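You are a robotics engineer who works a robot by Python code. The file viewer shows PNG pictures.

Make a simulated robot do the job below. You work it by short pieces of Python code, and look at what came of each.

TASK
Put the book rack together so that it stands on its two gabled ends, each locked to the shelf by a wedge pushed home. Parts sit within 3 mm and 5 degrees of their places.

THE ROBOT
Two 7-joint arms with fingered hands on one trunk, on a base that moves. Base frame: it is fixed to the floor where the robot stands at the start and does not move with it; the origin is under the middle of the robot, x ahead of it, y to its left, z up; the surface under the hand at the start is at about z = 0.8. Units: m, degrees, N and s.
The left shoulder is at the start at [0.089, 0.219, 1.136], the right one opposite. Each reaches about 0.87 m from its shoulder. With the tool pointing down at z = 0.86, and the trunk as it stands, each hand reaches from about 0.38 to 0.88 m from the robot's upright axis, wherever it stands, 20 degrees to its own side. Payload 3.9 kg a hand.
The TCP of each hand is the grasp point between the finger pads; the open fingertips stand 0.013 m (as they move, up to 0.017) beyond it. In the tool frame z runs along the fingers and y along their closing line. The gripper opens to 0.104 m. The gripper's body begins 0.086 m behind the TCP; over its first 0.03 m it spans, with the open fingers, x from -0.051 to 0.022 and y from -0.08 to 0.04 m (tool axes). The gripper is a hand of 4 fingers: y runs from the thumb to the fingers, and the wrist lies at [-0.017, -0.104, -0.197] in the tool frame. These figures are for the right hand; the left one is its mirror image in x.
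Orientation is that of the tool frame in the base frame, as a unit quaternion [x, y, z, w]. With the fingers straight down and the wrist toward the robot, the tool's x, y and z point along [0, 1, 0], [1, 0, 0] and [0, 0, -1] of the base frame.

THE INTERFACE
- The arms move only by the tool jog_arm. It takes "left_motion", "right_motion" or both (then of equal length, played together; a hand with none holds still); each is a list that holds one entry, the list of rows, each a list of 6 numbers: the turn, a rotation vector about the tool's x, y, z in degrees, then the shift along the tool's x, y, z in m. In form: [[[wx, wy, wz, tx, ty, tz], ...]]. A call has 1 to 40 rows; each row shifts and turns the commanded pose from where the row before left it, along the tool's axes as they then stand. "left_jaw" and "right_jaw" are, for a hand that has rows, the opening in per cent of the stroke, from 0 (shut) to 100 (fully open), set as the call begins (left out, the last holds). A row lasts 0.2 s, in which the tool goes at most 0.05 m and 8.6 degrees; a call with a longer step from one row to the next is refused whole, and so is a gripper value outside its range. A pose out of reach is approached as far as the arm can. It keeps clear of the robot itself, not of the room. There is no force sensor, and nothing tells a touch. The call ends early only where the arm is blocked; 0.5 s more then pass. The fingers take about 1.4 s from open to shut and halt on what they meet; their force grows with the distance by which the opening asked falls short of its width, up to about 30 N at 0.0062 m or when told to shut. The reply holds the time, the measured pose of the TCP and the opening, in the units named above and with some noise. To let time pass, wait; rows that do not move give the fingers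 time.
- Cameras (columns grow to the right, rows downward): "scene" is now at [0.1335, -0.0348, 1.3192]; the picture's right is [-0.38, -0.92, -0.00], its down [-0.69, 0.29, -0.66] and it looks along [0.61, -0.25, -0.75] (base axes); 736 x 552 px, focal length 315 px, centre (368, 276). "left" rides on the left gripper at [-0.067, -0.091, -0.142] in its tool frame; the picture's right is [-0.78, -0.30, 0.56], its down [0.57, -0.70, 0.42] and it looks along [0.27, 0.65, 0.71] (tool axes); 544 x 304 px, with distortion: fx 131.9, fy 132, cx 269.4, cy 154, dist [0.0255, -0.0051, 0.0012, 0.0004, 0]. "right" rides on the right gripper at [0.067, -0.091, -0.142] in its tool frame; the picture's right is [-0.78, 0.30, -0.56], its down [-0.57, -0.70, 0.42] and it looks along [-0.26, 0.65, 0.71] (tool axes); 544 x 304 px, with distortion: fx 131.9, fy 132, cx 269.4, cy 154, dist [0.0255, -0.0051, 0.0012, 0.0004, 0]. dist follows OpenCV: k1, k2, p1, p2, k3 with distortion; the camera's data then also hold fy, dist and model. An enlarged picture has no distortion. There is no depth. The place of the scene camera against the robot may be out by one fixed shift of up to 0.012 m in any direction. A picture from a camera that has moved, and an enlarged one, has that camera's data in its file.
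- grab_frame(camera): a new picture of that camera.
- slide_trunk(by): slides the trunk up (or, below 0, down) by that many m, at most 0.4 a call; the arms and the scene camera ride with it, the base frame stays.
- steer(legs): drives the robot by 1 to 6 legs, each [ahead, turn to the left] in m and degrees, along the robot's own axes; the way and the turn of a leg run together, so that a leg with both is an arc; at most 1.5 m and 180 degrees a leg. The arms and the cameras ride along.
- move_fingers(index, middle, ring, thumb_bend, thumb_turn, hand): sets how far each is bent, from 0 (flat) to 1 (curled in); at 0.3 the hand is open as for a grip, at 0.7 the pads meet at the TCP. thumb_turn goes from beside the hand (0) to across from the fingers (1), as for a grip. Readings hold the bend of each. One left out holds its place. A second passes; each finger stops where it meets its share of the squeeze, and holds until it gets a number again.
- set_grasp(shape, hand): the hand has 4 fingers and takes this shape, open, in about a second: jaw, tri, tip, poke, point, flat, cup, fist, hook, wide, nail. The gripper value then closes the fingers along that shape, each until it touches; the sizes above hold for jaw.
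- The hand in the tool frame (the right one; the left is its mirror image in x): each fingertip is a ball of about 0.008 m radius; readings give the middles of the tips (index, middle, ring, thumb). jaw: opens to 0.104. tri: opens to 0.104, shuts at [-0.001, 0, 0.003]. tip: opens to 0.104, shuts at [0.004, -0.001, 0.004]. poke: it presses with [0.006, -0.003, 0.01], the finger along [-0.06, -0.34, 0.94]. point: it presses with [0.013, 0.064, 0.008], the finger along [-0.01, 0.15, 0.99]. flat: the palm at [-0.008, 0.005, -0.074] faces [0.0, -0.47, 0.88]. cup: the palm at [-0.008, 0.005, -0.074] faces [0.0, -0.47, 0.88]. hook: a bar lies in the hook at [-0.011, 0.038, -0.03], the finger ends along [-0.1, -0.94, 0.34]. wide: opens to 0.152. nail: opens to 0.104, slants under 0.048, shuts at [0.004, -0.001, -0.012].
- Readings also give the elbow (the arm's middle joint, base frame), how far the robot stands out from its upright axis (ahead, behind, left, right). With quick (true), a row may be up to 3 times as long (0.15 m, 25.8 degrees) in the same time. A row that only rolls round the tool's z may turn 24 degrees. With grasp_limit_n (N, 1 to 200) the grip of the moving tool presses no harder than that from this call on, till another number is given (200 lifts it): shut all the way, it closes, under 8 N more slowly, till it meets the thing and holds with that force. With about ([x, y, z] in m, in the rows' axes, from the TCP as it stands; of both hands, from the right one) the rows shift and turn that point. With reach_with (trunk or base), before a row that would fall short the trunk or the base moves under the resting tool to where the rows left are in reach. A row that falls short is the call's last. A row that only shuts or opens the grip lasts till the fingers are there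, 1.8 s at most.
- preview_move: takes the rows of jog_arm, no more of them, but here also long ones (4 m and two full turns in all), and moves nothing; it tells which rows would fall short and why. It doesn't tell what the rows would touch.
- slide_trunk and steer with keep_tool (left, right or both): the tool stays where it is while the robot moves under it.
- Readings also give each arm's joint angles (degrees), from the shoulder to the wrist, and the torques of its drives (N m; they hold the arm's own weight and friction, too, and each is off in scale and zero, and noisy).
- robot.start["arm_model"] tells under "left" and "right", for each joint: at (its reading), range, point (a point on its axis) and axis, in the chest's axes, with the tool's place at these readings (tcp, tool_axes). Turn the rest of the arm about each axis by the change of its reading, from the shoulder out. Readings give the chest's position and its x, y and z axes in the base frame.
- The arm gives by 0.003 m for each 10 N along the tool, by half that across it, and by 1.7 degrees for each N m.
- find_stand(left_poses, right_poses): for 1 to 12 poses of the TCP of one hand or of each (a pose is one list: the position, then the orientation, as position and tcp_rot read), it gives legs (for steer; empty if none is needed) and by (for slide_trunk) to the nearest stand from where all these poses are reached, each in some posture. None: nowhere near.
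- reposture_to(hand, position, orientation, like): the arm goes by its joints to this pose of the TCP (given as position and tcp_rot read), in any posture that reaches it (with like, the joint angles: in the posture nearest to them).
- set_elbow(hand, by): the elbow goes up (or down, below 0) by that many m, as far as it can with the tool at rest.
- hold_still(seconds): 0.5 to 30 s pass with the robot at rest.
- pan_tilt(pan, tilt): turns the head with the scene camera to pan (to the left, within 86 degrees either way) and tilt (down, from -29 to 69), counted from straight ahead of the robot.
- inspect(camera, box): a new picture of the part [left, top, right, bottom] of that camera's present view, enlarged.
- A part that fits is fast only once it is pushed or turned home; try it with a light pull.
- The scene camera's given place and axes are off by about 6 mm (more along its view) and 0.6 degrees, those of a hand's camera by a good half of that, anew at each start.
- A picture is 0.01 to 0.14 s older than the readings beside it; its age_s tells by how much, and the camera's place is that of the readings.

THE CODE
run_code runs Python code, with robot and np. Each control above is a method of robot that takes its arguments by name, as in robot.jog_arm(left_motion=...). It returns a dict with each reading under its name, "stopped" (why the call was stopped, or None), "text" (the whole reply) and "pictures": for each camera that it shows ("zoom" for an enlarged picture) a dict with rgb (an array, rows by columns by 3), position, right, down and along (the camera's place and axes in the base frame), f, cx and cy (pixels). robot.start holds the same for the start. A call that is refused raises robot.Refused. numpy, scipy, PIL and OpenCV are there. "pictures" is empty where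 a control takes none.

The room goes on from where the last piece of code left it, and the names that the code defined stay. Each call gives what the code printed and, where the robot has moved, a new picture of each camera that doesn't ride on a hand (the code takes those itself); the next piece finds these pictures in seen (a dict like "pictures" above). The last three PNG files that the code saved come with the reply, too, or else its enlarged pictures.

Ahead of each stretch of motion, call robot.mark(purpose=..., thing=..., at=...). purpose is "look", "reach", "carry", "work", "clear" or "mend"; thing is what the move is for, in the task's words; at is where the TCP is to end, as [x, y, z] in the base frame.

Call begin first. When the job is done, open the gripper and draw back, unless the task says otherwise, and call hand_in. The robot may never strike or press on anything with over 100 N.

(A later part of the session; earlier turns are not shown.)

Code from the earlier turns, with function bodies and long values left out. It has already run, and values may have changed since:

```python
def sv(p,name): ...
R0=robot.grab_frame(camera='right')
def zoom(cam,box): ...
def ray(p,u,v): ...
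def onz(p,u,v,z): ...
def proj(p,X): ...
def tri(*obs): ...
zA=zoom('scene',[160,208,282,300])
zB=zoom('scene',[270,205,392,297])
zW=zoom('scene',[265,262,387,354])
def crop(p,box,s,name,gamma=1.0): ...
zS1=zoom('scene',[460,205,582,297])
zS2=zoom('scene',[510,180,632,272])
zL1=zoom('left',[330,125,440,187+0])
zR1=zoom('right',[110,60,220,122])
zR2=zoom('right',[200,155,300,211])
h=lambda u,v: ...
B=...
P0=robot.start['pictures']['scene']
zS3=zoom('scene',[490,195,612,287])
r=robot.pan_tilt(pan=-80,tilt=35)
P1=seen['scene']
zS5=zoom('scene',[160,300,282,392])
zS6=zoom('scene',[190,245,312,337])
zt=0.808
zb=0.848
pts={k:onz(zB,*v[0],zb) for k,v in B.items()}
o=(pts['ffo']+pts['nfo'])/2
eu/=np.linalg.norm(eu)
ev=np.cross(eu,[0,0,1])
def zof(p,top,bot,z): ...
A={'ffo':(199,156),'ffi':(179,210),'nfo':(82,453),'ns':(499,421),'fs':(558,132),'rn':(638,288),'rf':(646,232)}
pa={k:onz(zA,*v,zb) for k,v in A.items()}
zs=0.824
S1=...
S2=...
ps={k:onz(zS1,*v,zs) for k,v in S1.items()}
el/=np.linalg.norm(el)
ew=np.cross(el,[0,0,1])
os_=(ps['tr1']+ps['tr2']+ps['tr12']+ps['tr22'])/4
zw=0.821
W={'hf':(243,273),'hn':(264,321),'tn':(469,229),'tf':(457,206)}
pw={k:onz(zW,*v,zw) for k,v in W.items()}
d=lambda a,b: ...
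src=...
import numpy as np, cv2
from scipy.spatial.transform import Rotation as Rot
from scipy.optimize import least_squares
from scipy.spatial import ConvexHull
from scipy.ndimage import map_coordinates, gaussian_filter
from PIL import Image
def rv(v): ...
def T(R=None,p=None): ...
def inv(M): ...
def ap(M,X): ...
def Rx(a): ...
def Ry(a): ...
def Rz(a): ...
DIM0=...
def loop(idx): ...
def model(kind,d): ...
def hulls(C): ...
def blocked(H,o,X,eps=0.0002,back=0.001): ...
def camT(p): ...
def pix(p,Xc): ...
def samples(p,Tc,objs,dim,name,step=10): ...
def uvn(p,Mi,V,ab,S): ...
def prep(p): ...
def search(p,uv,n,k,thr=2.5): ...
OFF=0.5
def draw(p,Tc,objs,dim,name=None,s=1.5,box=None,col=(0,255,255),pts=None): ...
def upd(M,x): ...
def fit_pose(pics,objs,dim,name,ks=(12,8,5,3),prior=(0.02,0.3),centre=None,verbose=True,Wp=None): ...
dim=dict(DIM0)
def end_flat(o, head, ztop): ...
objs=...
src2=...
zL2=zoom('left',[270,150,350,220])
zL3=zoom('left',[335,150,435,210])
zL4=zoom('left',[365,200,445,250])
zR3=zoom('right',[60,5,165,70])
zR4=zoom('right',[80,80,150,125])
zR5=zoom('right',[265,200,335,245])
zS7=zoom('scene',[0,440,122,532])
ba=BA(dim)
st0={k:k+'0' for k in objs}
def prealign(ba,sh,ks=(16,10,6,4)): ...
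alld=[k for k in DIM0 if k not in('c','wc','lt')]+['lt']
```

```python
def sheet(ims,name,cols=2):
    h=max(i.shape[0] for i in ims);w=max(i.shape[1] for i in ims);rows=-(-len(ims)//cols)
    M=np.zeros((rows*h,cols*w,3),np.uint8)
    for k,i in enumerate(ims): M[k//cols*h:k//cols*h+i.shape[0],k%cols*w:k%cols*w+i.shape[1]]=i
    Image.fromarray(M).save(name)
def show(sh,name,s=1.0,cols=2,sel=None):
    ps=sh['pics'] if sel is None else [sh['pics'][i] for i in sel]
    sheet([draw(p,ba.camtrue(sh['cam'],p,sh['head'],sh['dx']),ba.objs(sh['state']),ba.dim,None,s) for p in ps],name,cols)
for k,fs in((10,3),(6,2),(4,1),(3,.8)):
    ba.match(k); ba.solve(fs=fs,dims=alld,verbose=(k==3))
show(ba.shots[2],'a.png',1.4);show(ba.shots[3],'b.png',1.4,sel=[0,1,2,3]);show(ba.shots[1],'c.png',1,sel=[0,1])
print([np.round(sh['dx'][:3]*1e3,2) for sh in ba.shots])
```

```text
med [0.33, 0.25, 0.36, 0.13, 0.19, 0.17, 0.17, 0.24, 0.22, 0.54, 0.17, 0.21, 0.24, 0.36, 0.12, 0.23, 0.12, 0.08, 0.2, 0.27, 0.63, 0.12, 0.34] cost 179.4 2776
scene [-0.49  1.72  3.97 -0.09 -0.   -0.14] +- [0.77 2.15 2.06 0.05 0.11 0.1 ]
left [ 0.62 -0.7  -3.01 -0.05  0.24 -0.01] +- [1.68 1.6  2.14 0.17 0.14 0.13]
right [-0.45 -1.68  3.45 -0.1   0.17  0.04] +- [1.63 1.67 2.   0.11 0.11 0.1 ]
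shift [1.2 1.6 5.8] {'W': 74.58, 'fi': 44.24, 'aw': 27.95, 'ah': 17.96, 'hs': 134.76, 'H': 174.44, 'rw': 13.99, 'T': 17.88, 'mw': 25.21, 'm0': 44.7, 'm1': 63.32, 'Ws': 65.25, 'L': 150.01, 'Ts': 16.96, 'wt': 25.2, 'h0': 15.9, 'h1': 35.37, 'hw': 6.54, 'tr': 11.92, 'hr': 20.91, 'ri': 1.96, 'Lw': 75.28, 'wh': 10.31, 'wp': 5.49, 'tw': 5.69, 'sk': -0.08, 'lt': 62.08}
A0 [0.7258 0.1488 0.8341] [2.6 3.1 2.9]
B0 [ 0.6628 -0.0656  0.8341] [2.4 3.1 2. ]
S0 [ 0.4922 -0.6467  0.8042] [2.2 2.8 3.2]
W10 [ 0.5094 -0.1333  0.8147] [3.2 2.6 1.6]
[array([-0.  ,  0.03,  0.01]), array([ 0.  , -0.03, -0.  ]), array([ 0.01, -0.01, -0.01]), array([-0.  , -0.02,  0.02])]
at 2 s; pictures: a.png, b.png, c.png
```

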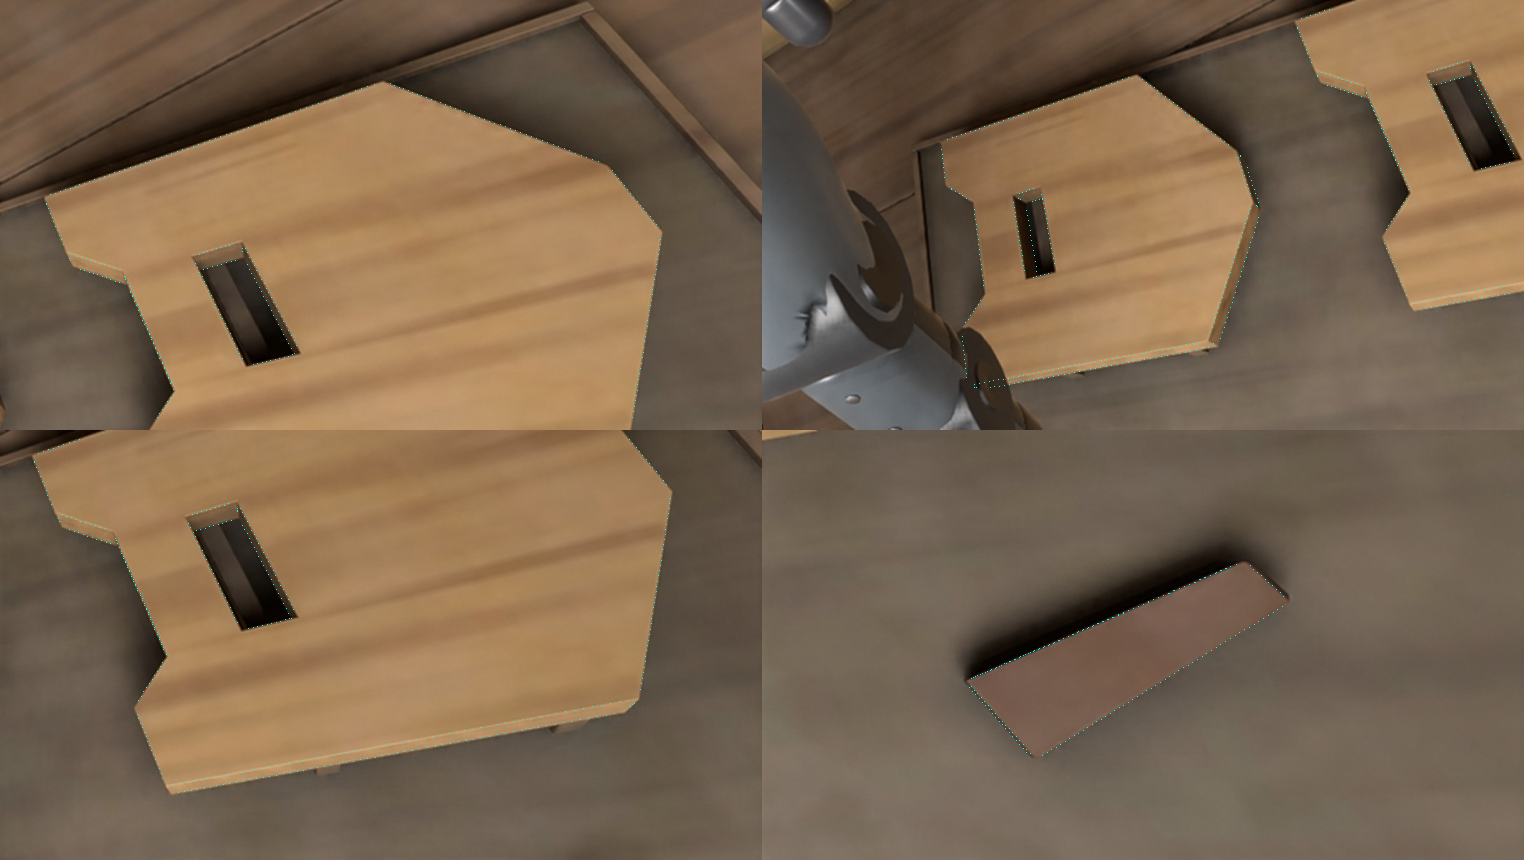

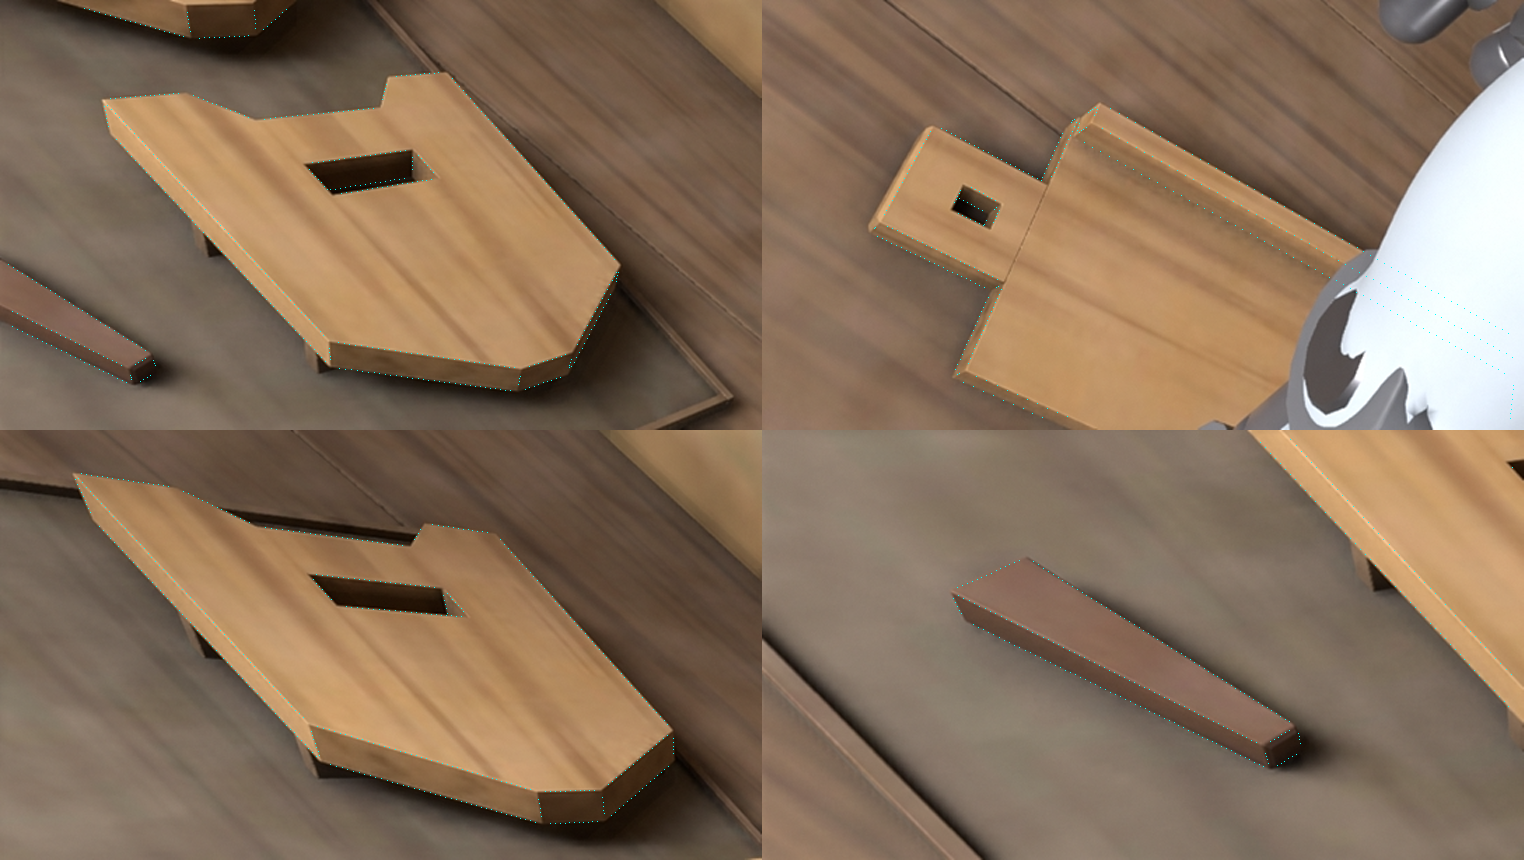

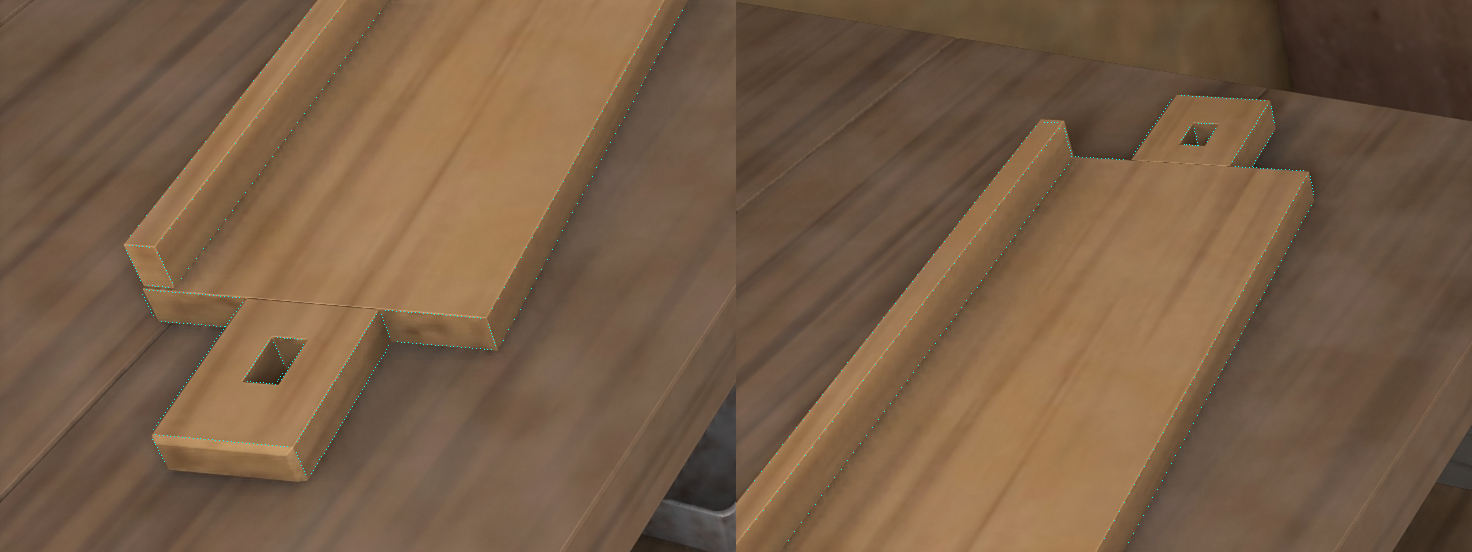

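```python
def TT(r,hand): return T(Rot.from_quat(r[hand+'_tcp_rot']).as_matrix(),r[hand+'_position'])
last=r
zH=zoom('scene',[140,135,270,250]); 
Tc=ba.camtrue('scene',zH); Tr=TT(last,'right')
def overlay_hand(p,Tc,Th,tips,name,s=2,grid_x=None):
    im=cv2.resize(p['rgb'],None,fx=s,fy=s,interpolation=cv2.INTER_CUBIC); M=inv(Tc)@Th
    for t in tips:
        Xc=ap(M,[t]);u=pix(p,Xc)[0]*s; cv2.circle(im,(int(u[0]),int(u[1])),int(.008*p['f']/Xc[0,2]*s),(255,0,0),1,cv2.LINE_AA)
    if grid_x is not None:
        for y in np.arange(-.08,.101,.02):
            u=(pix(p,ap(M,[[grid_x,y,-.14],[grid_x,y,.02]]))*s).astype(int); cv2.line(im,tuple(u[0]),tuple(u[1]),(0,255,0),1); cv2.putText(im,'%d'%round(y*1e3),tuple(u[1]),0,.5,(255,255,0))
        for z in np.arange(-.14,.021,.02):
            u=(pix(p,ap(M,[[grid_x,-.08,z],[grid_x,.1,z]]))*s).astype(int); cv2.line(im,tuple(u[0]),tuple(u[1]),(0,255,0),1); cv2.putText(im,'%d'%round(z*1e3),tuple(u[1]),0,.5,(255,255,0))
    if name: Image.fromarray(im).save(name)
    return im
overlay_hand(zH,Tc,Tr,last['right_fingertips'],'a.png',2,0.008)
zh=zoom('right',[240,105,360,255]); overlay_hand(zh,ba.camtrue('right',zh),Tr,last['right_fingertips'],'b.png',2)
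zh2=zoom('left',[205,105,325,255]); overlay_hand(zh2,ba.camtrue('left',zh2),TT(last,'left'),last['left_fingertips'],'c.png',2);
```

```text
at 2 s; pictures: a.png, b.png, c.png
```

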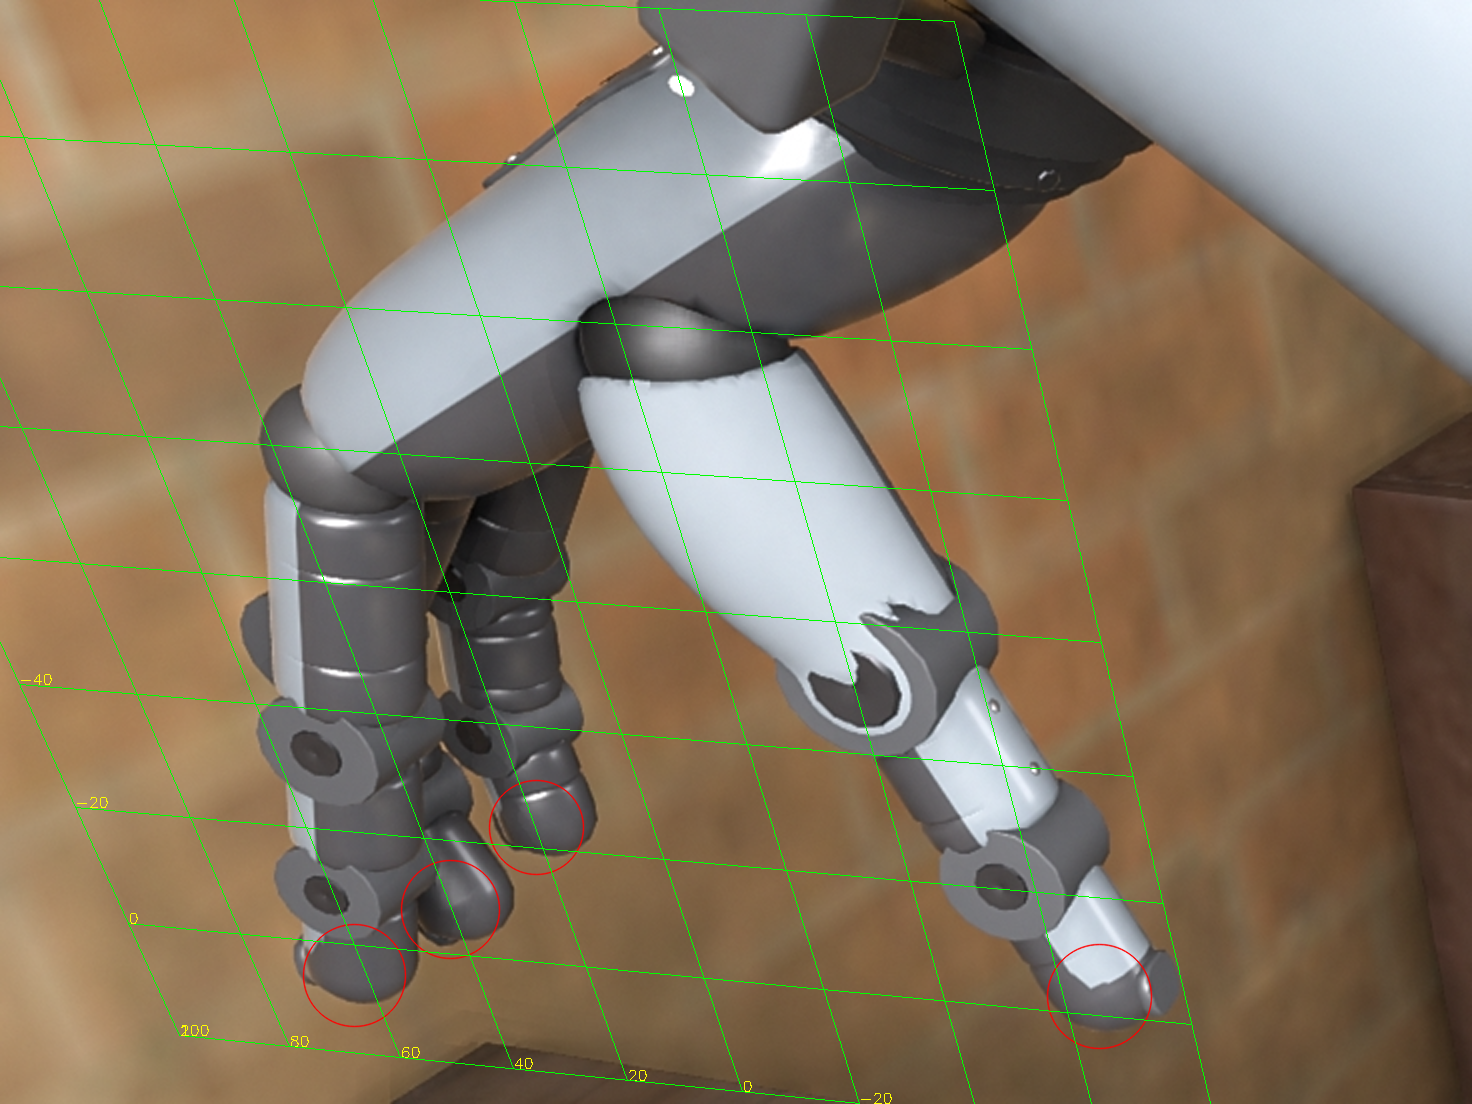

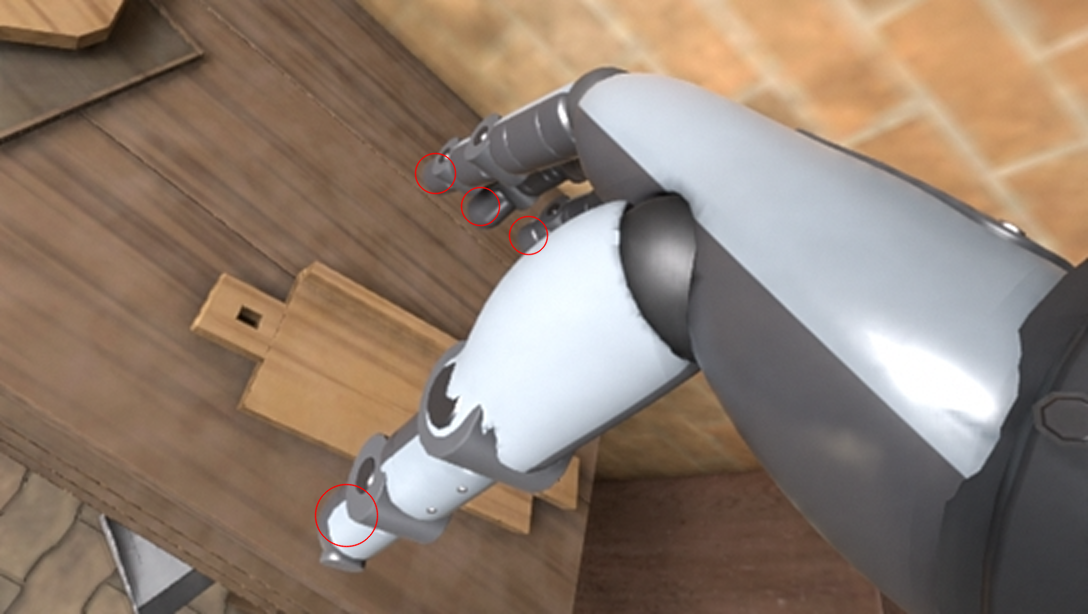

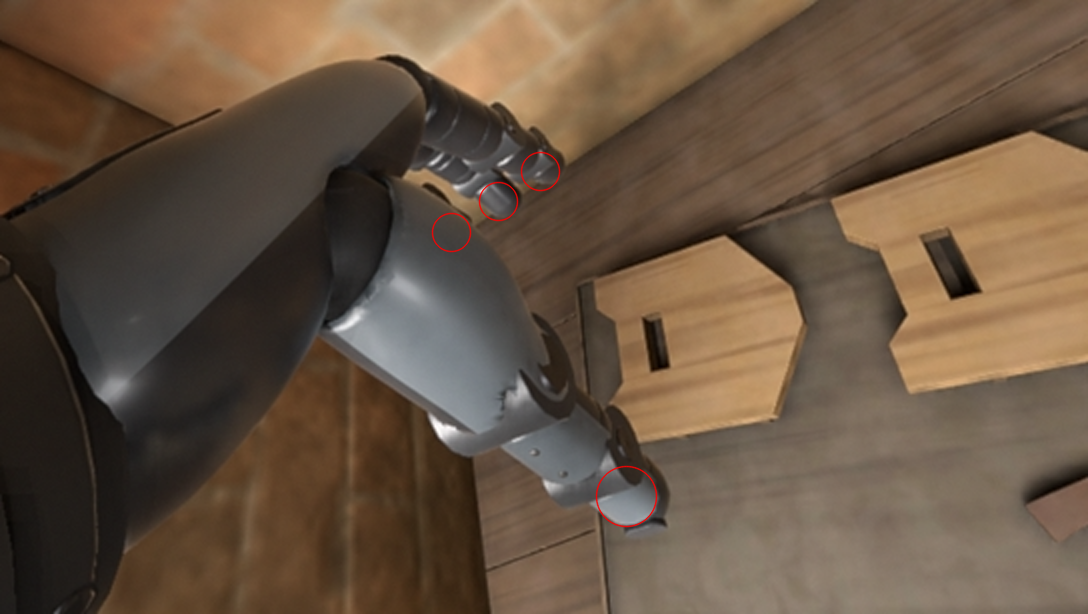

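```python
crop(zB,[230,400,530,490],5,'a.png',0.7); crop(zA,[230,430,530,520],5,'b.png',0.7); 
zR6=zoom('right',[125,85,175,120]); crop(zR6,[0,0,544,zR6['rgb'].shape[0]],2.5,'c.png',0.7)
print(zR6['f'])
```

```text
1170.4
at 2 s; pictures: a.png, b.png, c.png
```

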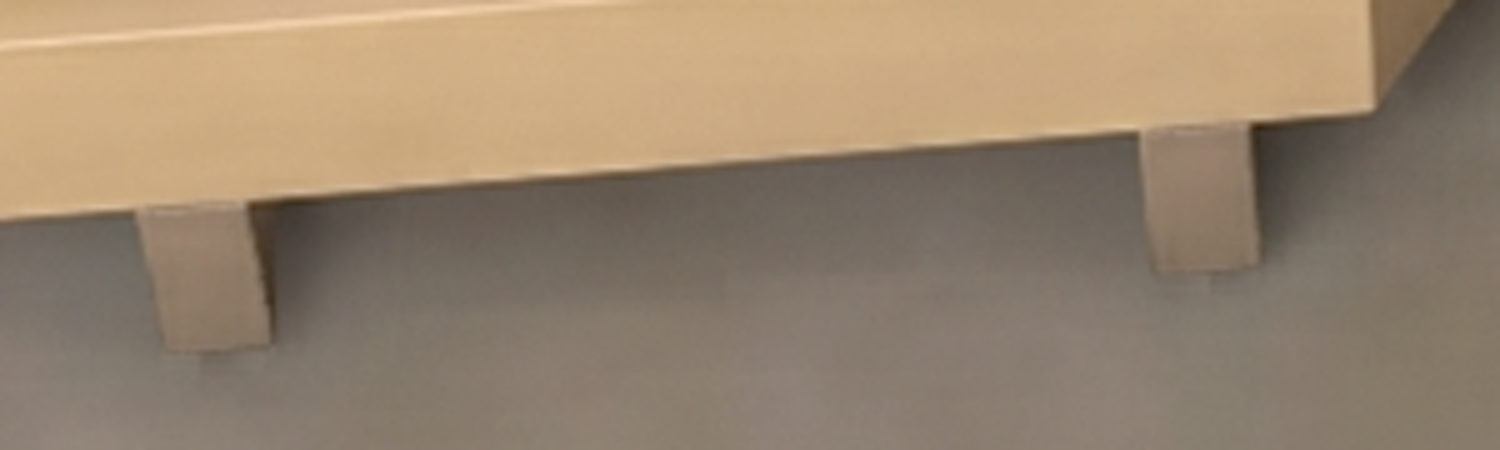

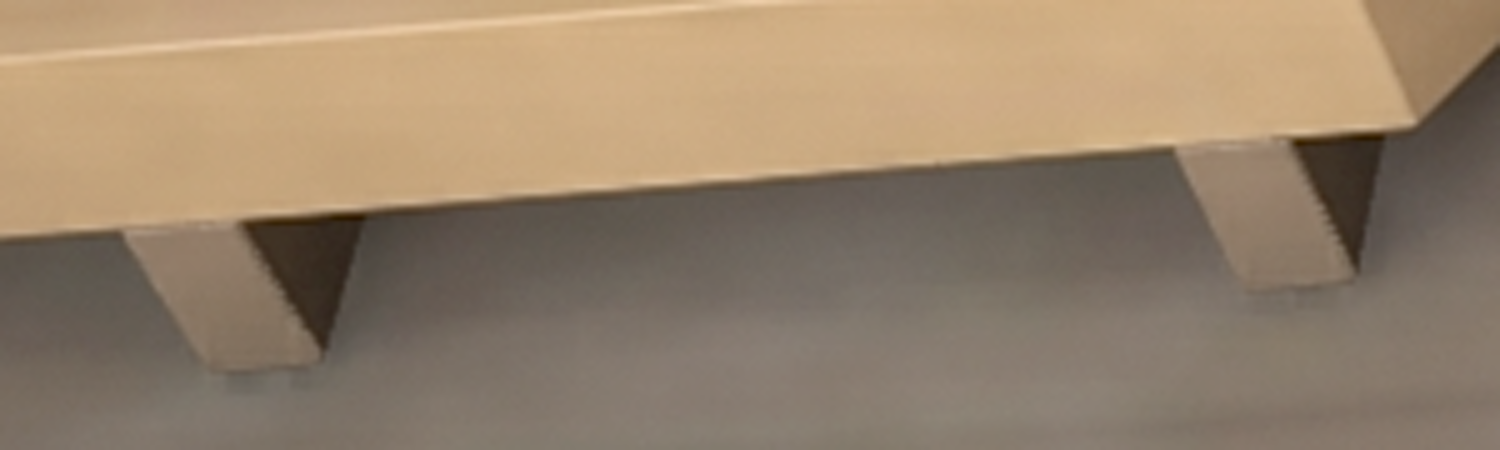

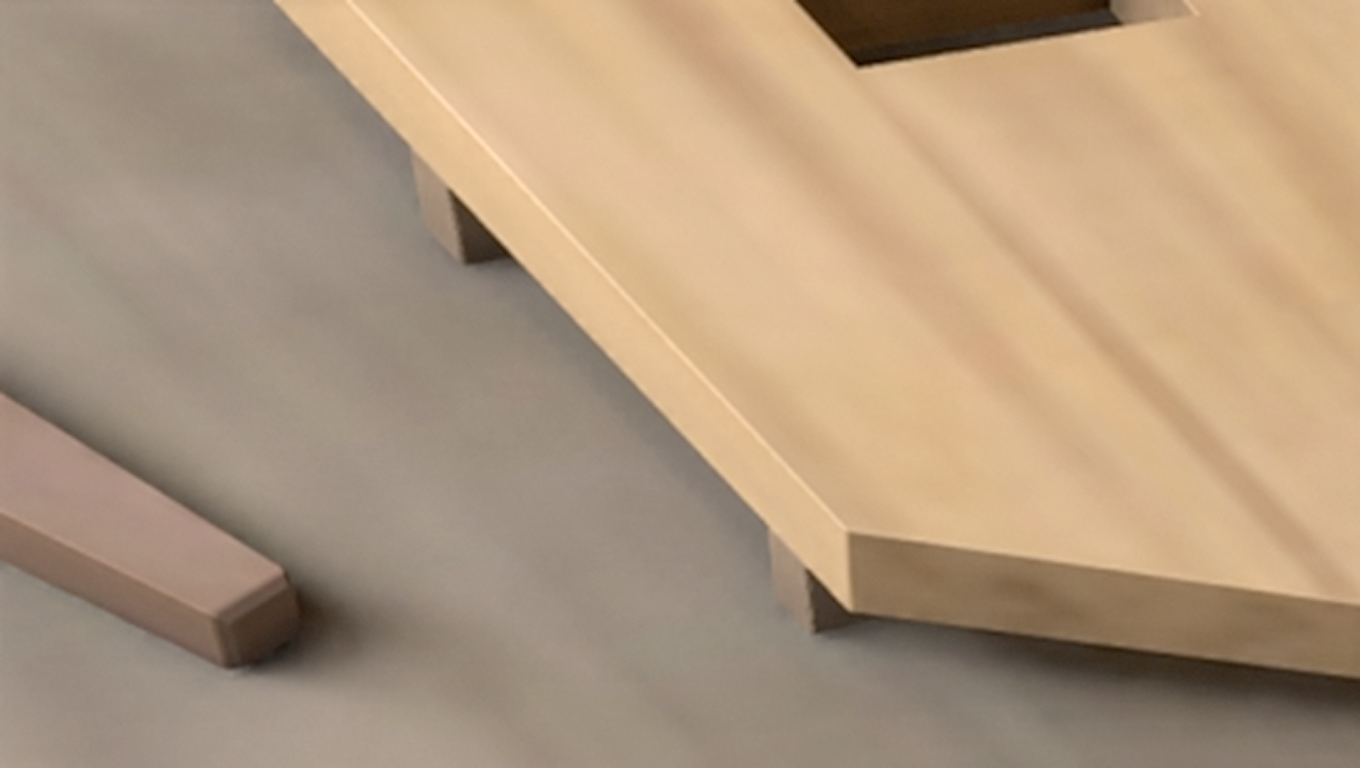

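```python
src3=r'''
AM=robot.start['arm_model']
class Arm:
    def __init__(s,h):
        m=AM[h];s.h=h;s.q0=np.array(m['at']);s.rng=np.array(m['range']);s.p=np.array(m['point']);s.a=np.array(m['axis']);s.a/=np.linalg.norm(s.a,axis=1)[:,None]
        U,_,V=np.linalg.svd(np.array(m['tool_axes']).T);s.M=T(U@V,m['tcp'])
    def fk(s,q,full=False):
        G=np.eye(4);P=[];A=[]
        for i in range(7):
            P.append(ap(G,s.p[i]));A.append(G[:3,:3]@s.a[i]);R=rv(s.a[i]*np.radians(q[i]-s.q0[i]));G=G@T(R,s.p[i]-R@s.p[i])
        return (G@s.M,np.array(P),np.array(A)) if full else G@s.M
    def ik(s,Tc,q,it=60,centre=0.02):
        q=np.array(q,float);mid=s.rng.mean(1);half=(s.rng[:,1]-s.rng[:,0])/2
        for k in range(it):
            F,P,A=s.fk(q,True);e=np.r_[Tc[:3,3]-F[:3,3],.25*Rot.from_matrix(Tc[:3,:3]@F[:3,:3].T).as_rotvec()]
            J=np.r_[np.cross(A,F[:3,3]-P).T,.25*A.T];u=(q-mid)/half;w=1/(1+30*u**8)
            Ji=(w[:,None]*J.T)@np.linalg.inv((J*w)@J.T+1e-5*np.eye(6))
            dq=Ji@e+(np.eye(7)-Ji@J)@(-centre*(k<it-8)*(u+6*u**5))
            dq*=min(1,.3/(abs(dq).max()+1e-9));q=np.clip(q+np.degrees(dq),s.rng[:,0],s.rng[:,1])
        return q,np.linalg.norm(e)
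    def margin(s,q): return np.minimum(q-s.rng[:,0],s.rng[:,1]-q)
ARM={h:Arm(h) for h in('left','right')}
def chestT(r): 
    U,_,V=np.linalg.svd(np.array(r['chest axes']).T);return T(U@V,r['chest position'])
def stand(x,y,h,z=1.1224): return T(Rz(h),[x,y,z])
def ori(z,y):
    z=np.array(z,float);z/=np.linalg.norm(z);y=np.array(y,float);y-=z*(y@z);y/=np.linalg.norm(y);return np.stack([np.cross(y,z),y,z],1)
def lerp(A,B,t): return T(A[:3,:3]@rv(t*Rot.from_matrix(A[:3,:3].T@B[:3,:3]).as_rotvec()),A[:3,3]*(1-t)+B[:3,3]*t)
def ang(A,B): return np.degrees(Rot.from_matrix(A[:3,:3].T@B[:3,:3]).magnitude())
def dense(W,blend=0.35,n=40):
    """poses through the waypoints, corners rounded by quadratic Bezier pieces"""
    bl=blend if np.ndim(blend) else [blend]*len(W);out=[];cur=W[0]
    for i in range(1,len(W)):
        if i<len(W)-1 and bl[i-1]>0:
            b=bl[i-1];L=lambda A,B:max(np.linalg.norm(A[:3,3]-B[:3,3]),ang(A,B)/172,1e-6);l0,l1=L(W[i-1],W[i]),L(W[i],W[i+1]);d=b*min(l0,l1)
            a=lerp(W[i],W[i-1],d/l0);c=lerp(W[i],W[i+1],d/l1)
            out+=[lerp(cur,a,t) for t in np.linspace(0,1,n,endpoint=False)]
            out+=[lerp(lerp(a,W[i],t),lerp(W[i],c,t),t) for t in np.linspace(0,1,n,endpoint=False)];cur=c
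        else:
            out+=[lerp(cur,W[i],t) for t in np.linspace(0,1,n,endpoint=False)];cur=W[i]
    return out+[W[-1]]
def timed(D,v=0.04,w=7.5,n=None,ramp=(2,2.5)):
    c=np.r_[0,np.cumsum([max(np.linalg.norm(a[:3,3]-b[:3,3])/v,ang(a,b)/w,1e-9) for a,b in zip(D[:-1],D[1:])])]
    need=int(np.ceil(c[-1]+sum(ramp)/2*min(1,c[-1]/2)));n=max(need,1) if n is None else n
    t=np.linspace(0,n,400);r0=min(ramp[0],n/2)+1e-6;r1=min(ramp[1],n/2)+1e-6;sp=np.minimum(1,np.minimum(t/r0,(n-t)/r1))+1e-6;s=np.r_[0,np.cumsum((sp[1:]+sp[:-1])/2)];s*=c[-1]/s[-1]
    out=[]
    for x in np.interp(np.arange(1,n+1),t,s):
        i=min(np.searchsorted(c,x,side='right')-1,len(D)-2);out.append(lerp(D[i],D[i+1],min(1,(x-c[i])/(c[i+1]-c[i]))))
    return out
def rows(T0,P):
    R=[]
    for p in P:
        d=inv(T0)@p;R.append([float(x) for x in np.r_[np.degrees(Rot.from_matrix(d[:3,:3]).as_rotvec()),d[:3,3]]]);T0=p
    return R
def follow(h,P,q,C,it=14):
    Q=[];E=[]
    for p in P: q,e=ARM[h].ik(inv(C)@p,q,it=it);Q.append(q);E.append(e)
    return np.array(Q),np.array(E)
'''
open('kin.py','w').write(src3); exec(src3)
def truepic(cam,p,head=0.):
    M=ba.camtrue(cam,p,head); q=dict(p); q.update(position=M[:3,3],right=M[:3,0],down=M[:3,1],along=M[:3,2]); return q
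# scale from nominal sizes
for k,v in dict(W=75,H=175,hs=135,T=18,ah=18,Ws=65,L=150,Ts=18,wt=25,hr=20,ri=2,tw=5.7,wp=5.5,mw=25.35,m0=44.7,m1=63.4,hw=6.5,h0=16,h1=35.4).items(): DIM0[k]=v
ba.extra.append(lambda c:[(c['d']['W']-75)/.05,(c['d']['H']-175)/.1,(c['d']['L']-150)/.1,(c['d']['sk'])/.05,(c['P']['B0'][2,3]-.024-(c['P']['W10'][2,3]-c['d']['tw']/1e3))/.0004])
ba.match(3); ba.solve(fs=.8,dims=alld)
P0t=truepic('scene',P0); R0t=truepic('right',R0['pictures']['right'])
X,e=tri((P0t,396,532),(R0t,65,245.5)); print('base light',X,e)
print('base outline',[onz(P0t,*q,X[2]) for q in [(293,548),(375,502),(400,498),(420,510),(430,525)]])
zt=ba.pose['S0'][1][2,3]
print('table',zt,[onz(P0t,*q,zt) for q in [(39,446),(682,268),(527,149),(119,215)]])
print('mat',[onz(P0t,*q,zt+.008) for q in [(137,349),(401,326),(381,226),(184,239)]])
TB=ba.pose['B0'][1]; zBt=truepic('scene',zB)
for u,v in((140,208),(248,204),(1141,133),(1250,128)):
    print('runner',ap(inv(TB),onz(zBt,230+u/5,400+v/5,TB[2,3]-.009))*1e3)
print('leg',tri((P0t,530,398),(R0t,225,262)), 'wall shelf',tri((truepic('scene',P1),40,87),(R0t,402,85)))
```

```text
med [0.25, 0.22, 0.27, 0.22, 0.19, 0.16, 0.17, 0.22, 0.19, 0.62, 0.17, 0.21, 0.24, 0.33, 0.12, 0.19, 0.05, 0.07, 0.29, 0.24, 0.62, 0.07, 0.39] cost 189.0 2784
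scene [-0.77  1.61  4.1  -0.11 -0.05 -0.16] +- [0.76 2.15 2.01 0.05 0.11 0.1 ]
left [-0.02 -0.84 -2.8  -0.06  0.19 -0.03] +- [1.51 1.59 1.93 0.16 0.13 0.13]
right [-0.44 -1.08  4.02 -0.06  0.18  0.05] +- [1.55 1.5  1.96 0.11 0.1  0.1 ]
shift [0.3 1.5 5.9] {'W': 74.95, 'fi': 44.34, 'aw': 28.09, 'ah': 17.99, 'hs': 135.24, 'H': 175.03, 'rw': 14.1, 'T': 17.86, 'mw': 25.3, 'm0': 44.83, 'm1': 63.53, 'Ws': 65.38, 'L': 150.05, 'Ts': 17.01, 'wt': 25.27, 'h0': 15.95, 'h1': 35.45, 'hw': 6.56, 'tr': 11.96, 'hr': 20.92, 'ri': 1.96, 'Lw': 75.52, 'wh': 10.37, 'wp': 5.53, 'tw': 5.58, 'sk': -0.0, 'lt': 62.17}
A0 [0.7274 0.1503 0.8326] [2.  1.8 1.6]
B0 [ 0.6641 -0.065   0.8326] [1.8 1.8 1.6]
S0 [ 0.4927 -0.6471  0.8032] [2.  1.5 1.9]
W10 [ 0.51   -0.133   0.8135] [1.8 1.8 1.5]
base light [ 0.1472 -0.1188  0.2475] [0.0008 0.0008]
base outline [array([0.2188, 0.1406, 0.2475]), array([ 0.2272, -0.0933,  0.2475]), array([ 0.2089, -0.1618,  0.2475]), array([ 0.1636, -0.2006,  0.2475]), array([ 0.1248, -0.2097,  0.2475])]
table 0.8031762323445679 [array([0.4322, 0.3723, 0.8032]), array([ 0.3114, -0.87  ,  0.8032]), array([ 0.8858, -0.9301,  0.8032]), array([1.0069, 0.3192, 0.8032])]
mat [array([0.5472, 0.2443, 0.8112]), array([ 0.4105, -0.2148,  0.8112]), array([ 0.6937, -0.2992,  0.8112]), array([0.8296, 0.1596, 0.8112])]
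runner [-75.0101  -9.0211  49.1163]
runner [-75.4242  -9.0209  56.6063]
runner [-75.3233  -9.0179 118.9719]
runner [-75.6543  -9.0176 126.6192]
leg (array([ 0.3038, -0.8633,  0.003 ]), array([0.0296, 0.0296])) wall shelf (array([ 0.8915, -0.7448,  1.2861]), array([0.0008, 0.0008]))
at 2 s; pictures: none, as the robot has not moved
```

```python
TA=ba.pose['A0'][1]; TB=ba.pose['B0'][1]; TS=ba.pose['S0'][1]; TW=ba.pose['W10'][1]
def tilted(TE,th,piv=(0,-.009,.049)): return TE@T(None,piv)@T(Rx(-th))@T(None,-np.array(piv))
def Gridge(v=.141,x0=0.001,a=0): return T(ori([0,0,-1],[0,-1,0])@Rx(-a),[x0,0,v])
C0=chestT(last); qR=np.array(last['right_joint angles']); qL=np.array(last['left_joint angles'])
print('fk check',(C0@ARM['right'].fk(qR))[:3,3],(C0@ARM['left'].fk(qL))[:3,3])
def rep(h,W,q,C,tag=''):
    P=timed(dense(W,0)); Q,E=follow(h,P,q,C); m=np.array([ARM[h].margin(x) for x in Q])
    el=ap(C,ARM[h].fk(Q[-1],True)[1][3])
    print(tag,h,'n',len(P),'err %.4f'%E.max(),'end q',np.round(Q[-1]),'min margin',np.round(m.min(0)),'elbow',np.round(el,2)); return Q[-1]
gA=tilted(TA,17.8)@Gridge(); print(gA, np.degrees(np.arcsin(-(tilted(TA,17.8)@Gridge(a=10))[2,2])))
gB=tilted(TB,17.8)@Gridge()
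up=lambda M,d:T(None,[0,0,d])@M
RH=-5.5
TRk=T(Rz(RH),[0.53,-0.555,zt])   # rack frame on the bench
endR=TRk@T(Rz(180),[0,-.159,0]); endL=TRk@T(None,[0,.159,0])
for C,nm in((C0,'start'),):
    q=rep('right',[TT(last,'right'),up(gA,.08),gA],qR,C,'A ridge')
    mid=up(gA,.2)@T(rv(np.array([0,.7071,.7071])*np.radians(90))); mid2=up(gA,.2)@T(rv(np.array([0,.7071,.7071])*np.radians(-90)))
    fin=T(None,[0,.25,.05])@endR@Gridge()
    rep('right',[gA,up(gA,.1),mid,fin],q,C,'flip+'); rep('right',[gA,up(gA,.1),mid2,fin],q,C,'flip-')
    print('feet dir mid',mid[:3,2],mid2[:3,2])
```

```text
fk check [ 0.3801 -0.4711  1.1238] [0.6039 0.0362 1.1336]
[[ 0.9596 -0.0861  0.2678  0.6907]
 [-0.2813 -0.2932  0.9137  0.0215]
 [-0.0001 -0.9522 -0.3056  0.8603]
 [ 0.      0.      0.      1.    ]] 27.79444949357582
A ridge right n 21 err 0.3232 end q [-66. 147.  64.  82. 154. -29. 126.] min margin [ 0.  0. 77. 18. 10. 23. 39.] elbow [ 0.24 -0.39  1.26]
flip+ right n 30 err 0.3484 end q [ -66.  147.   29.   38.  164. -110.  172.] min margin [ 0.  0. 73. 36.  0.  5.  0.] elbow [ 0.24 -0.41  1.25]
flip- right n 31 err 0.3418 end q [-66. 136.  50.  59. 163. -87. -98.] min margin [ 0.  0. 64. 53.  1. 28. 38.] elbow [ 0.2  -0.44  1.25]
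feet dir mid [ 0.7694  0.1114 -0.629 ] [-0.5877  0.5091 -0.6288]
at 2 s; pictures: none, as the robot has not moved
```

```python
rng=np.random.default_rng(0)
def allik(h,Tw,C,n=40,tol=1e-3):
    A=ARM[h];S=[]
    for i in range(n):
        q0=A.rng.mean(1)+rng.uniform(-.8,.8,7)*(A.rng[:,1]-A.rng[:,0])/2
        q,e=A.ik(inv(C)@Tw,q0,it=80,centre=.05)
        if e<tol and not any(abs(q-s).max()<25 for s in S): S.append(q)
    return sorted(S,key=lambda q:-A.margin(q).min())
def pq(M): return [float(x) for x in np.r_[M[:3,3],Rot.from_matrix(M[:3,:3]).as_quat()]]
for nm,g in(('A',gA),('B',gB)):
    print(nm,'wrist',ap(g,[-.017,-.104,-.197]))
    for C,cn in((C0,'start'),(stand(0,0,20),'h20'),(stand(0,0,0,1.25),'up'),(stand(0.05,-.4,-5),'work'),(stand(0.05,-.4,-5,1.25),'workup')):
        S=allik('right',g,C,20); print(' ',cn,[(np.round(q).astype(int).tolist(),np.round(ap(C,ARM['right'].fk(q,True)[1][3]),2).tolist()) for q in S[:4]])
    print(robot.find_stand(right_poses=[pq(g)])['text'])
```

```text
A wrist [ 0.6306 -0.1232  1.0195]
  start [([69, 38, -73, 56, -68, 54, -55], [0.35, -0.32, 1.07]), ([44, 3, -11, 73, 42, -89, 136], [0.3, -0.2, 0.93]), ([112, 19, -145, 61, -155, -39, 98], [0.36, -0.18, 1.23])]
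  h20 [([47, 70, -56, 80, -72, 50, -47], [0.38, -0.35, 1.07]), ([93, 74, -113, 100, 124, -27, 147], [0.4, -0.31, 1.21]), ([25, 19, 3, 97, 46, -95, 142], [0.32, -0.21, 0.89]), ([101, -15, 125, 81, -57, -84, 73], [0.35, 0.04, 1.14])]
  up [([60, 25, -73, 38, -66, 48, -71], [0.34, -0.27, 1.13]), ([69, 30, -85, 62, 109, -38, 137], [0.36, -0.28, 1.18]), ([42, 3, -16, 57, 44, -72, 126], [0.29, -0.2, 1.05]), ([86, -19, 123, 38, -60, -64, 85], [0.34, -0.08, 1.19])]
  work []
  workup []
legs: [[0.075, 0.0]]
by: 0.0
B wrist [ 0.5673 -0.3384  1.0195]
  start [([50, 68, -60, 75, -62, 60, -71], [0.25, -0.45, 1.07]), ([49, 70, -54, 96, 106, -58, 133], [0.24, -0.46, 1.08]), ([98, -12, 123, 75, -62, -94, 59], [0.35, -0.09, 1.13]), ([97, -15, 129, 95, 119, 97, -140], [0.35, -0.08, 1.12])]
  h20 [([-1, 96, -27, 90, -44, 49, -80], [0.26, -0.45, 1.14]), ([-11, 89, -1, 108, 113, -53, 130], [0.25, -0.46, 1.11]), ([94, 7, 124, 89, -65, -99, 46], [0.42, -0.05, 1.14]), ([-52, 131, -1, 97, 17, 37, -119], [0.31, -0.37, 1.25])]
  up [([43, 56, -64, 61, -61, 52, -83], [0.26, -0.42, 1.14]), ([25, 39, -23, 82, 74, -73, 122], [0.22, -0.38, 1.05]), ([80, -12, 116, 62, -50, -86, 59], [0.35, -0.12, 1.18]), ([78, -15, 124, 81, 132, 89, -140], [0.34, -0.11, 1.16])]
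  work [([79, 16, -81, 62, -82, 45, -25], [0.41, -0.63, 1.08]), ([116, 9, -118, 80, 146, -16, 158], [0.39, -0.55, 1.24]), ([41, -14, -34, 78, 30, -82, 156], [0.3, -0.54, 0.92]), ([128, -6, -138, 66, -145, -26, 112], [0.35, -0.47, 1.25])]
  workup [([66, 6, -83, 46, -81, 37, -39], [0.38, -0.6, 1.13]), ([99, -2, -123, 64, 142, -12, 154], [0.39, -0.53, 1.26]), ([37, -12, -40, 63, 33, -64, 150], [0.28, -0.54, 1.04])]
legs: []
by: -0.1
at 2 s; pictures: scene
```

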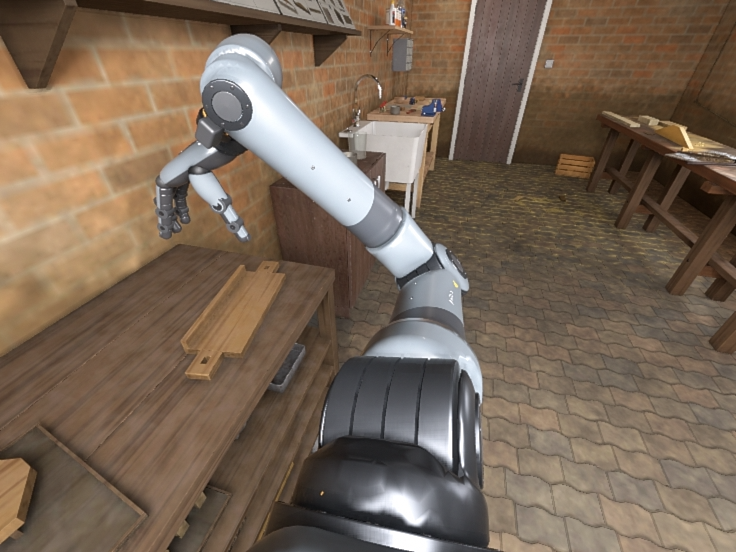

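```python
def Grail(y=0.,tilt=18,z=.0255): return T(ori([0,0,-1],[1,0,0])@Rx(0),[.059,y,z])@T(Rx(tilt))
g=TS@Grail(); print(g, ap(g,[0,.014,0]),ap(g,[0,-.014,0]))
Cw=stand(0.05,-.42,-5.5)
def sol(h,g,C,tag):
    S=allik(h,g,C,16); print(tag,h,[(np.round(q).astype(int).tolist(),np.round(ap(C,ARM[h].fk(q,True)[1][3]),2).tolist()) for q in S[:4]])
shelfUp=TRk@T(None,[0,0,.045])
for z in (1.1224,1.05):
    Cw=stand(0.05,-.42,-5.5,z); print('chest',z)
    sol('right',endR@Gridge(),Cw,'endR')
    sol('left',TS@Grail(),Cw,'rail pick')
    sol('left',shelfUp@Grail(),Cw,'rail up')
    sol('right',shelfUp@Grail(),Cw,'rail up')
    sol('right',TRk@T(Rz(180),[0,.23,0])@Gridge(),Cw,'stand B left')
    sol('left',endL@Gridge(),Cw,'endL')
    sol('right',gB,Cw,'B ridge')
```

```text
[[-0.0733  0.9486 -0.3079  0.5515]
 [ 0.9973  0.0696 -0.023  -0.6428]
 [-0.0004 -0.3087 -0.9512  0.8287]
 [ 0.      0.      0.      1.    ]] [ 0.5648 -0.6418  0.8244] [ 0.5382 -0.6437  0.833 ]
chest 1.1224
endR right [([60, 89, -67, 96, -46, 69, 100], [0.19, -0.93, 1.17]), ([32, 77, -19, 113, 115, -81, -51], [0.19, -0.93, 1.09]), ([124, -9, 137, 115, 87, 104, 17], [0.36, -0.52, 1.25]), ([-59, 134, 55, 100, 156, -59, -78], [0.2, -0.87, 1.27])]
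rail pick left [([89, 12, -89, 82, 70, -77, 102], [0.44, -0.29, 1.12]), ([96, 10, -93, 59, -95, 70, -99], [0.43, -0.31, 1.15])]
rail up left [([96, 28, -91, 73, -94, 68, -113], [0.45, -0.23, 1.18]), ([89, 30, -86, 95, 72, -75, 87], [0.45, -0.21, 1.15])]
rail up right [([88, 58, -88, 93, -97, 65, -124], [0.34, -0.83, 1.18]), ([75, 59, -79, 115, 68, -74, 75], [0.33, -0.85, 1.14]), ([30, -10, -11, 101, -9, -112, 18], [0.27, -0.6, 0.89])]
stand B left right [([73, 31, -59, 102, 86, -65, -9], [0.39, -0.74, 1.08]), ([108, 37, -108, 86, -32, 36, 128], [0.38, -0.71, 1.24]), ([59, 16, -37, 79, -107, 82, 146], [0.37, -0.69, 1.0]), ([142, 13, -136, 84, -144, -38, -81], [0.31, -0.56, 1.35])]
endL left [([86, 71, -89, 101, -48, 52, 120], [0.37, -0.02, 1.19]), ([53, 61, -41, 119, 101, -71, -28], [0.37, -0.02, 1.08])]
B ridge right [([80, 12, -82, 58, -80, 45, -25], [0.4, -0.63, 1.08]), ([44, -15, -36, 74, 32, -79, 158], [0.3, -0.55, 0.93])]
chest 1.05
endR right [([71, 92, -69, 95, -43, 76, 104], [0.19, -0.92, 1.12]), ([41, 80, -18, 111, 122, -86, -47], [0.2, -0.93, 1.05]), ([-43, 135, 28, 92, -11, 67, 83], [0.19, -0.87, 1.22])]
rail pick left [([101, 16, -89, 86, 82, -77, 101], [0.44, -0.29, 1.11]), ([104, 14, -92, 62, -88, 74, -100], [0.43, -0.31, 1.13])]
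rail up left [([103, 31, -90, 73, -87, 73, -116], [0.44, -0.22, 1.15]), ([99, 33, -86, 96, 83, -76, 85], [0.44, -0.21, 1.13])]
rail up right [([94, 61, -86, 94, -91, 72, -127], [0.33, -0.83, 1.14]), ([88, 63, -81, 116, 79, -76, 74], [0.32, -0.84, 1.12])]
stand B left right [([80, 33, -55, 101, 93, -69, -8], [0.4, -0.73, 1.05]), ([115, 39, -107, 85, -27, 43, 129], [0.37, -0.71, 1.21]), ([149, 16, -136, 83, -147, -45, -75], [0.28, -0.56, 1.31])]
endL left [([95, 74, -90, 100, -43, 58, 122], [0.36, -0.02, 1.15]), ([61, 63, -38, 117, 108, -76, -25], [0.38, -0.02, 1.04])]
B ridge right [([87, 16, -79, 62, -77, 49, -22], [0.41, -0.64, 1.05]), ([122, 11, -113, 79, 147, -23, 161], [0.37, -0.57, 1.2]), ([50, -16, -32, 78, 33, -88, 162], [0.32, -0.54, 0.88])]
at 2 s; pictures: none, as the robot has not moved
```

```python
CMD={h:TT(last,h) for h in('left','right')}
LOG=[]
def status(r,hands=('left','right')):
    print('t',r['clock'],'stopped',r['stopped'],'base',r['robot x, y, heading'],'chest z',r['chest position'][2])
    for h in hands:
        M=TT(r,h);d=M[:3,3]-CMD[h][:3,3]
        print(h,np.round(M[:3,3],4),'err mm',np.round(d*1e3,1),'deg',np.round(np.degrees(Rot.from_matrix(M[:3,:3]@CMD[h][:3,:3].T).as_rotvec()),2),'w',r[h+'_gripper_width'],'q',r[h+'_joint angles'],'tau',r[h+'_joint torques'])
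def plan(left=None,right=None,v=.04,w=7.5,blend=.35,n=None,ramp=(2,2.5)):
    D={h:dense([CMD[h]]+list(W),blend[h] if isinstance(blend,dict) else blend) for h,W in(('left',left),('right',right)) if W is not None}
    N=n or max(len(timed(d,v,w,ramp=ramp)) for d in D.values())
    return {h:timed(d,v,w,N,ramp) for h,d in D.items()}
def preview(P):
    r=robot.preview_move(**{h+'_motion':[rows(CMD[h],p)] for h,p in P.items()}); print({h:len(p) for h,p in P.items()},r['text']); return r
def run(P,quiet=False,**kw):
    global last
    r=robot.jog_arm(**{h+'_motion':[rows(CMD[h],p)] for h,p in P.items()},**kw); last=r; LOG.append({k:v for k,v in r.items() if k!='pictures'})
    for h,p in P.items(): CMD[h]=p[-1]
    if r['stopped']: print('STOPPED',r['text'])
    if not quiet: status(r,list(P))
    return r
def jpath(h,q0,q1,C,T0,T1,n=6):
    F=[C@ARM[h].fk(q0+(q1-q0)*t) for t in np.linspace(0,1,n+1)]
    e0=T0[:3,3]-F[0][:3,3];e1=T1[:3,3]-F[-1][:3,3]
    return [T(None,e0+(e1-e0)*t)@f for f,t in zip(F[1:-1],np.linspace(0,1,n+1)[1:-1])]+[T1]
def Q(h): return np.array(last[h+'_joint angles'])
# left: press pose on the near foot
Rpress=Rz(-16.3+10)@ori([0,0,-1],[1,0,0])
pA=ap(TA,[-.056,.009,.007]); preL=T(Rpress,pA+[0,0,.012+.025])
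# right: before the ridge of the tipped end
TAt=tilted(TA,17.8)
preR=TAt@T(ori([0,0,-1],[0,-1,0])@Rx(-22),[0.001,.022,.215]); print(preR)
q1,e=ARM['right'].ik(inv(C0)@preR,[44,3,-11,73,42,-89,136]); print(q1,e)
W=jpath('right',Q('right'),q1,C0,CMD['right'],preR); print(np.array([w[:3,3] for w in W]))
P=plan(left=[preL],right=W,blend=.5); r=preview(P); print({k:v for k,v in r.items() if k not in('text','pictures')})
```

```text
[[ 0.9596 -0.1801  0.216   0.6728]
 [-0.2813 -0.6142  0.7373 -0.0396]
 [-0.0001 -0.7683 -0.64    0.9038]
 [ 0.      0.      0.      1.    ]]
[ 58.2175  27.9525 -37.1124  80.0809  63.762  -97.7029 154.021 ] 2.6547402458223176e-16
[[ 0.4379 -0.4578  1.0722]
 [ 0.5058 -0.4116  1.0233]
 [ 0.5735 -0.3337  0.9813]
 [ 0.6271 -0.2331  0.9477]
 [ 0.6586 -0.1279  0.9216]
 [ 0.6728 -0.0396  0.9038]]
{'left': 21, 'right': 21} every row is in reach
left fingertips at the last pose, as now bent (base frame): [[0.728, 0.142, 0.876], [0.731, 0.165, 0.875], [0.734, 0.189, 0.879], [0.611, 0.167, 0.878]]
right fingertips at the last pose, as now bent (base frame): [[0.672, -0.077, 0.856], [0.65, -0.07, 0.855], [0.627, -0.066, 0.858], [0.682, -0.002, 0.949]]
{'stopped': None, 'every row is in reach': '', 'left fingertips at the last pose, as now bent (base frame)': [[0.728, 0.142, 0.876], [0.731, 0.165, 0.875], [0.734, 0.189, 0.879], [0.611, 0.167, 0.878]], 'right fingertips at the last pose, as now bent (base frame)': [[0.672, -0.077, 0.856], [0.65, -0.07, 0.855], [0.627, -0.066, 0.858], [0.682, -0.002, 0.949]]}
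at 2 s; pictures: scene
```

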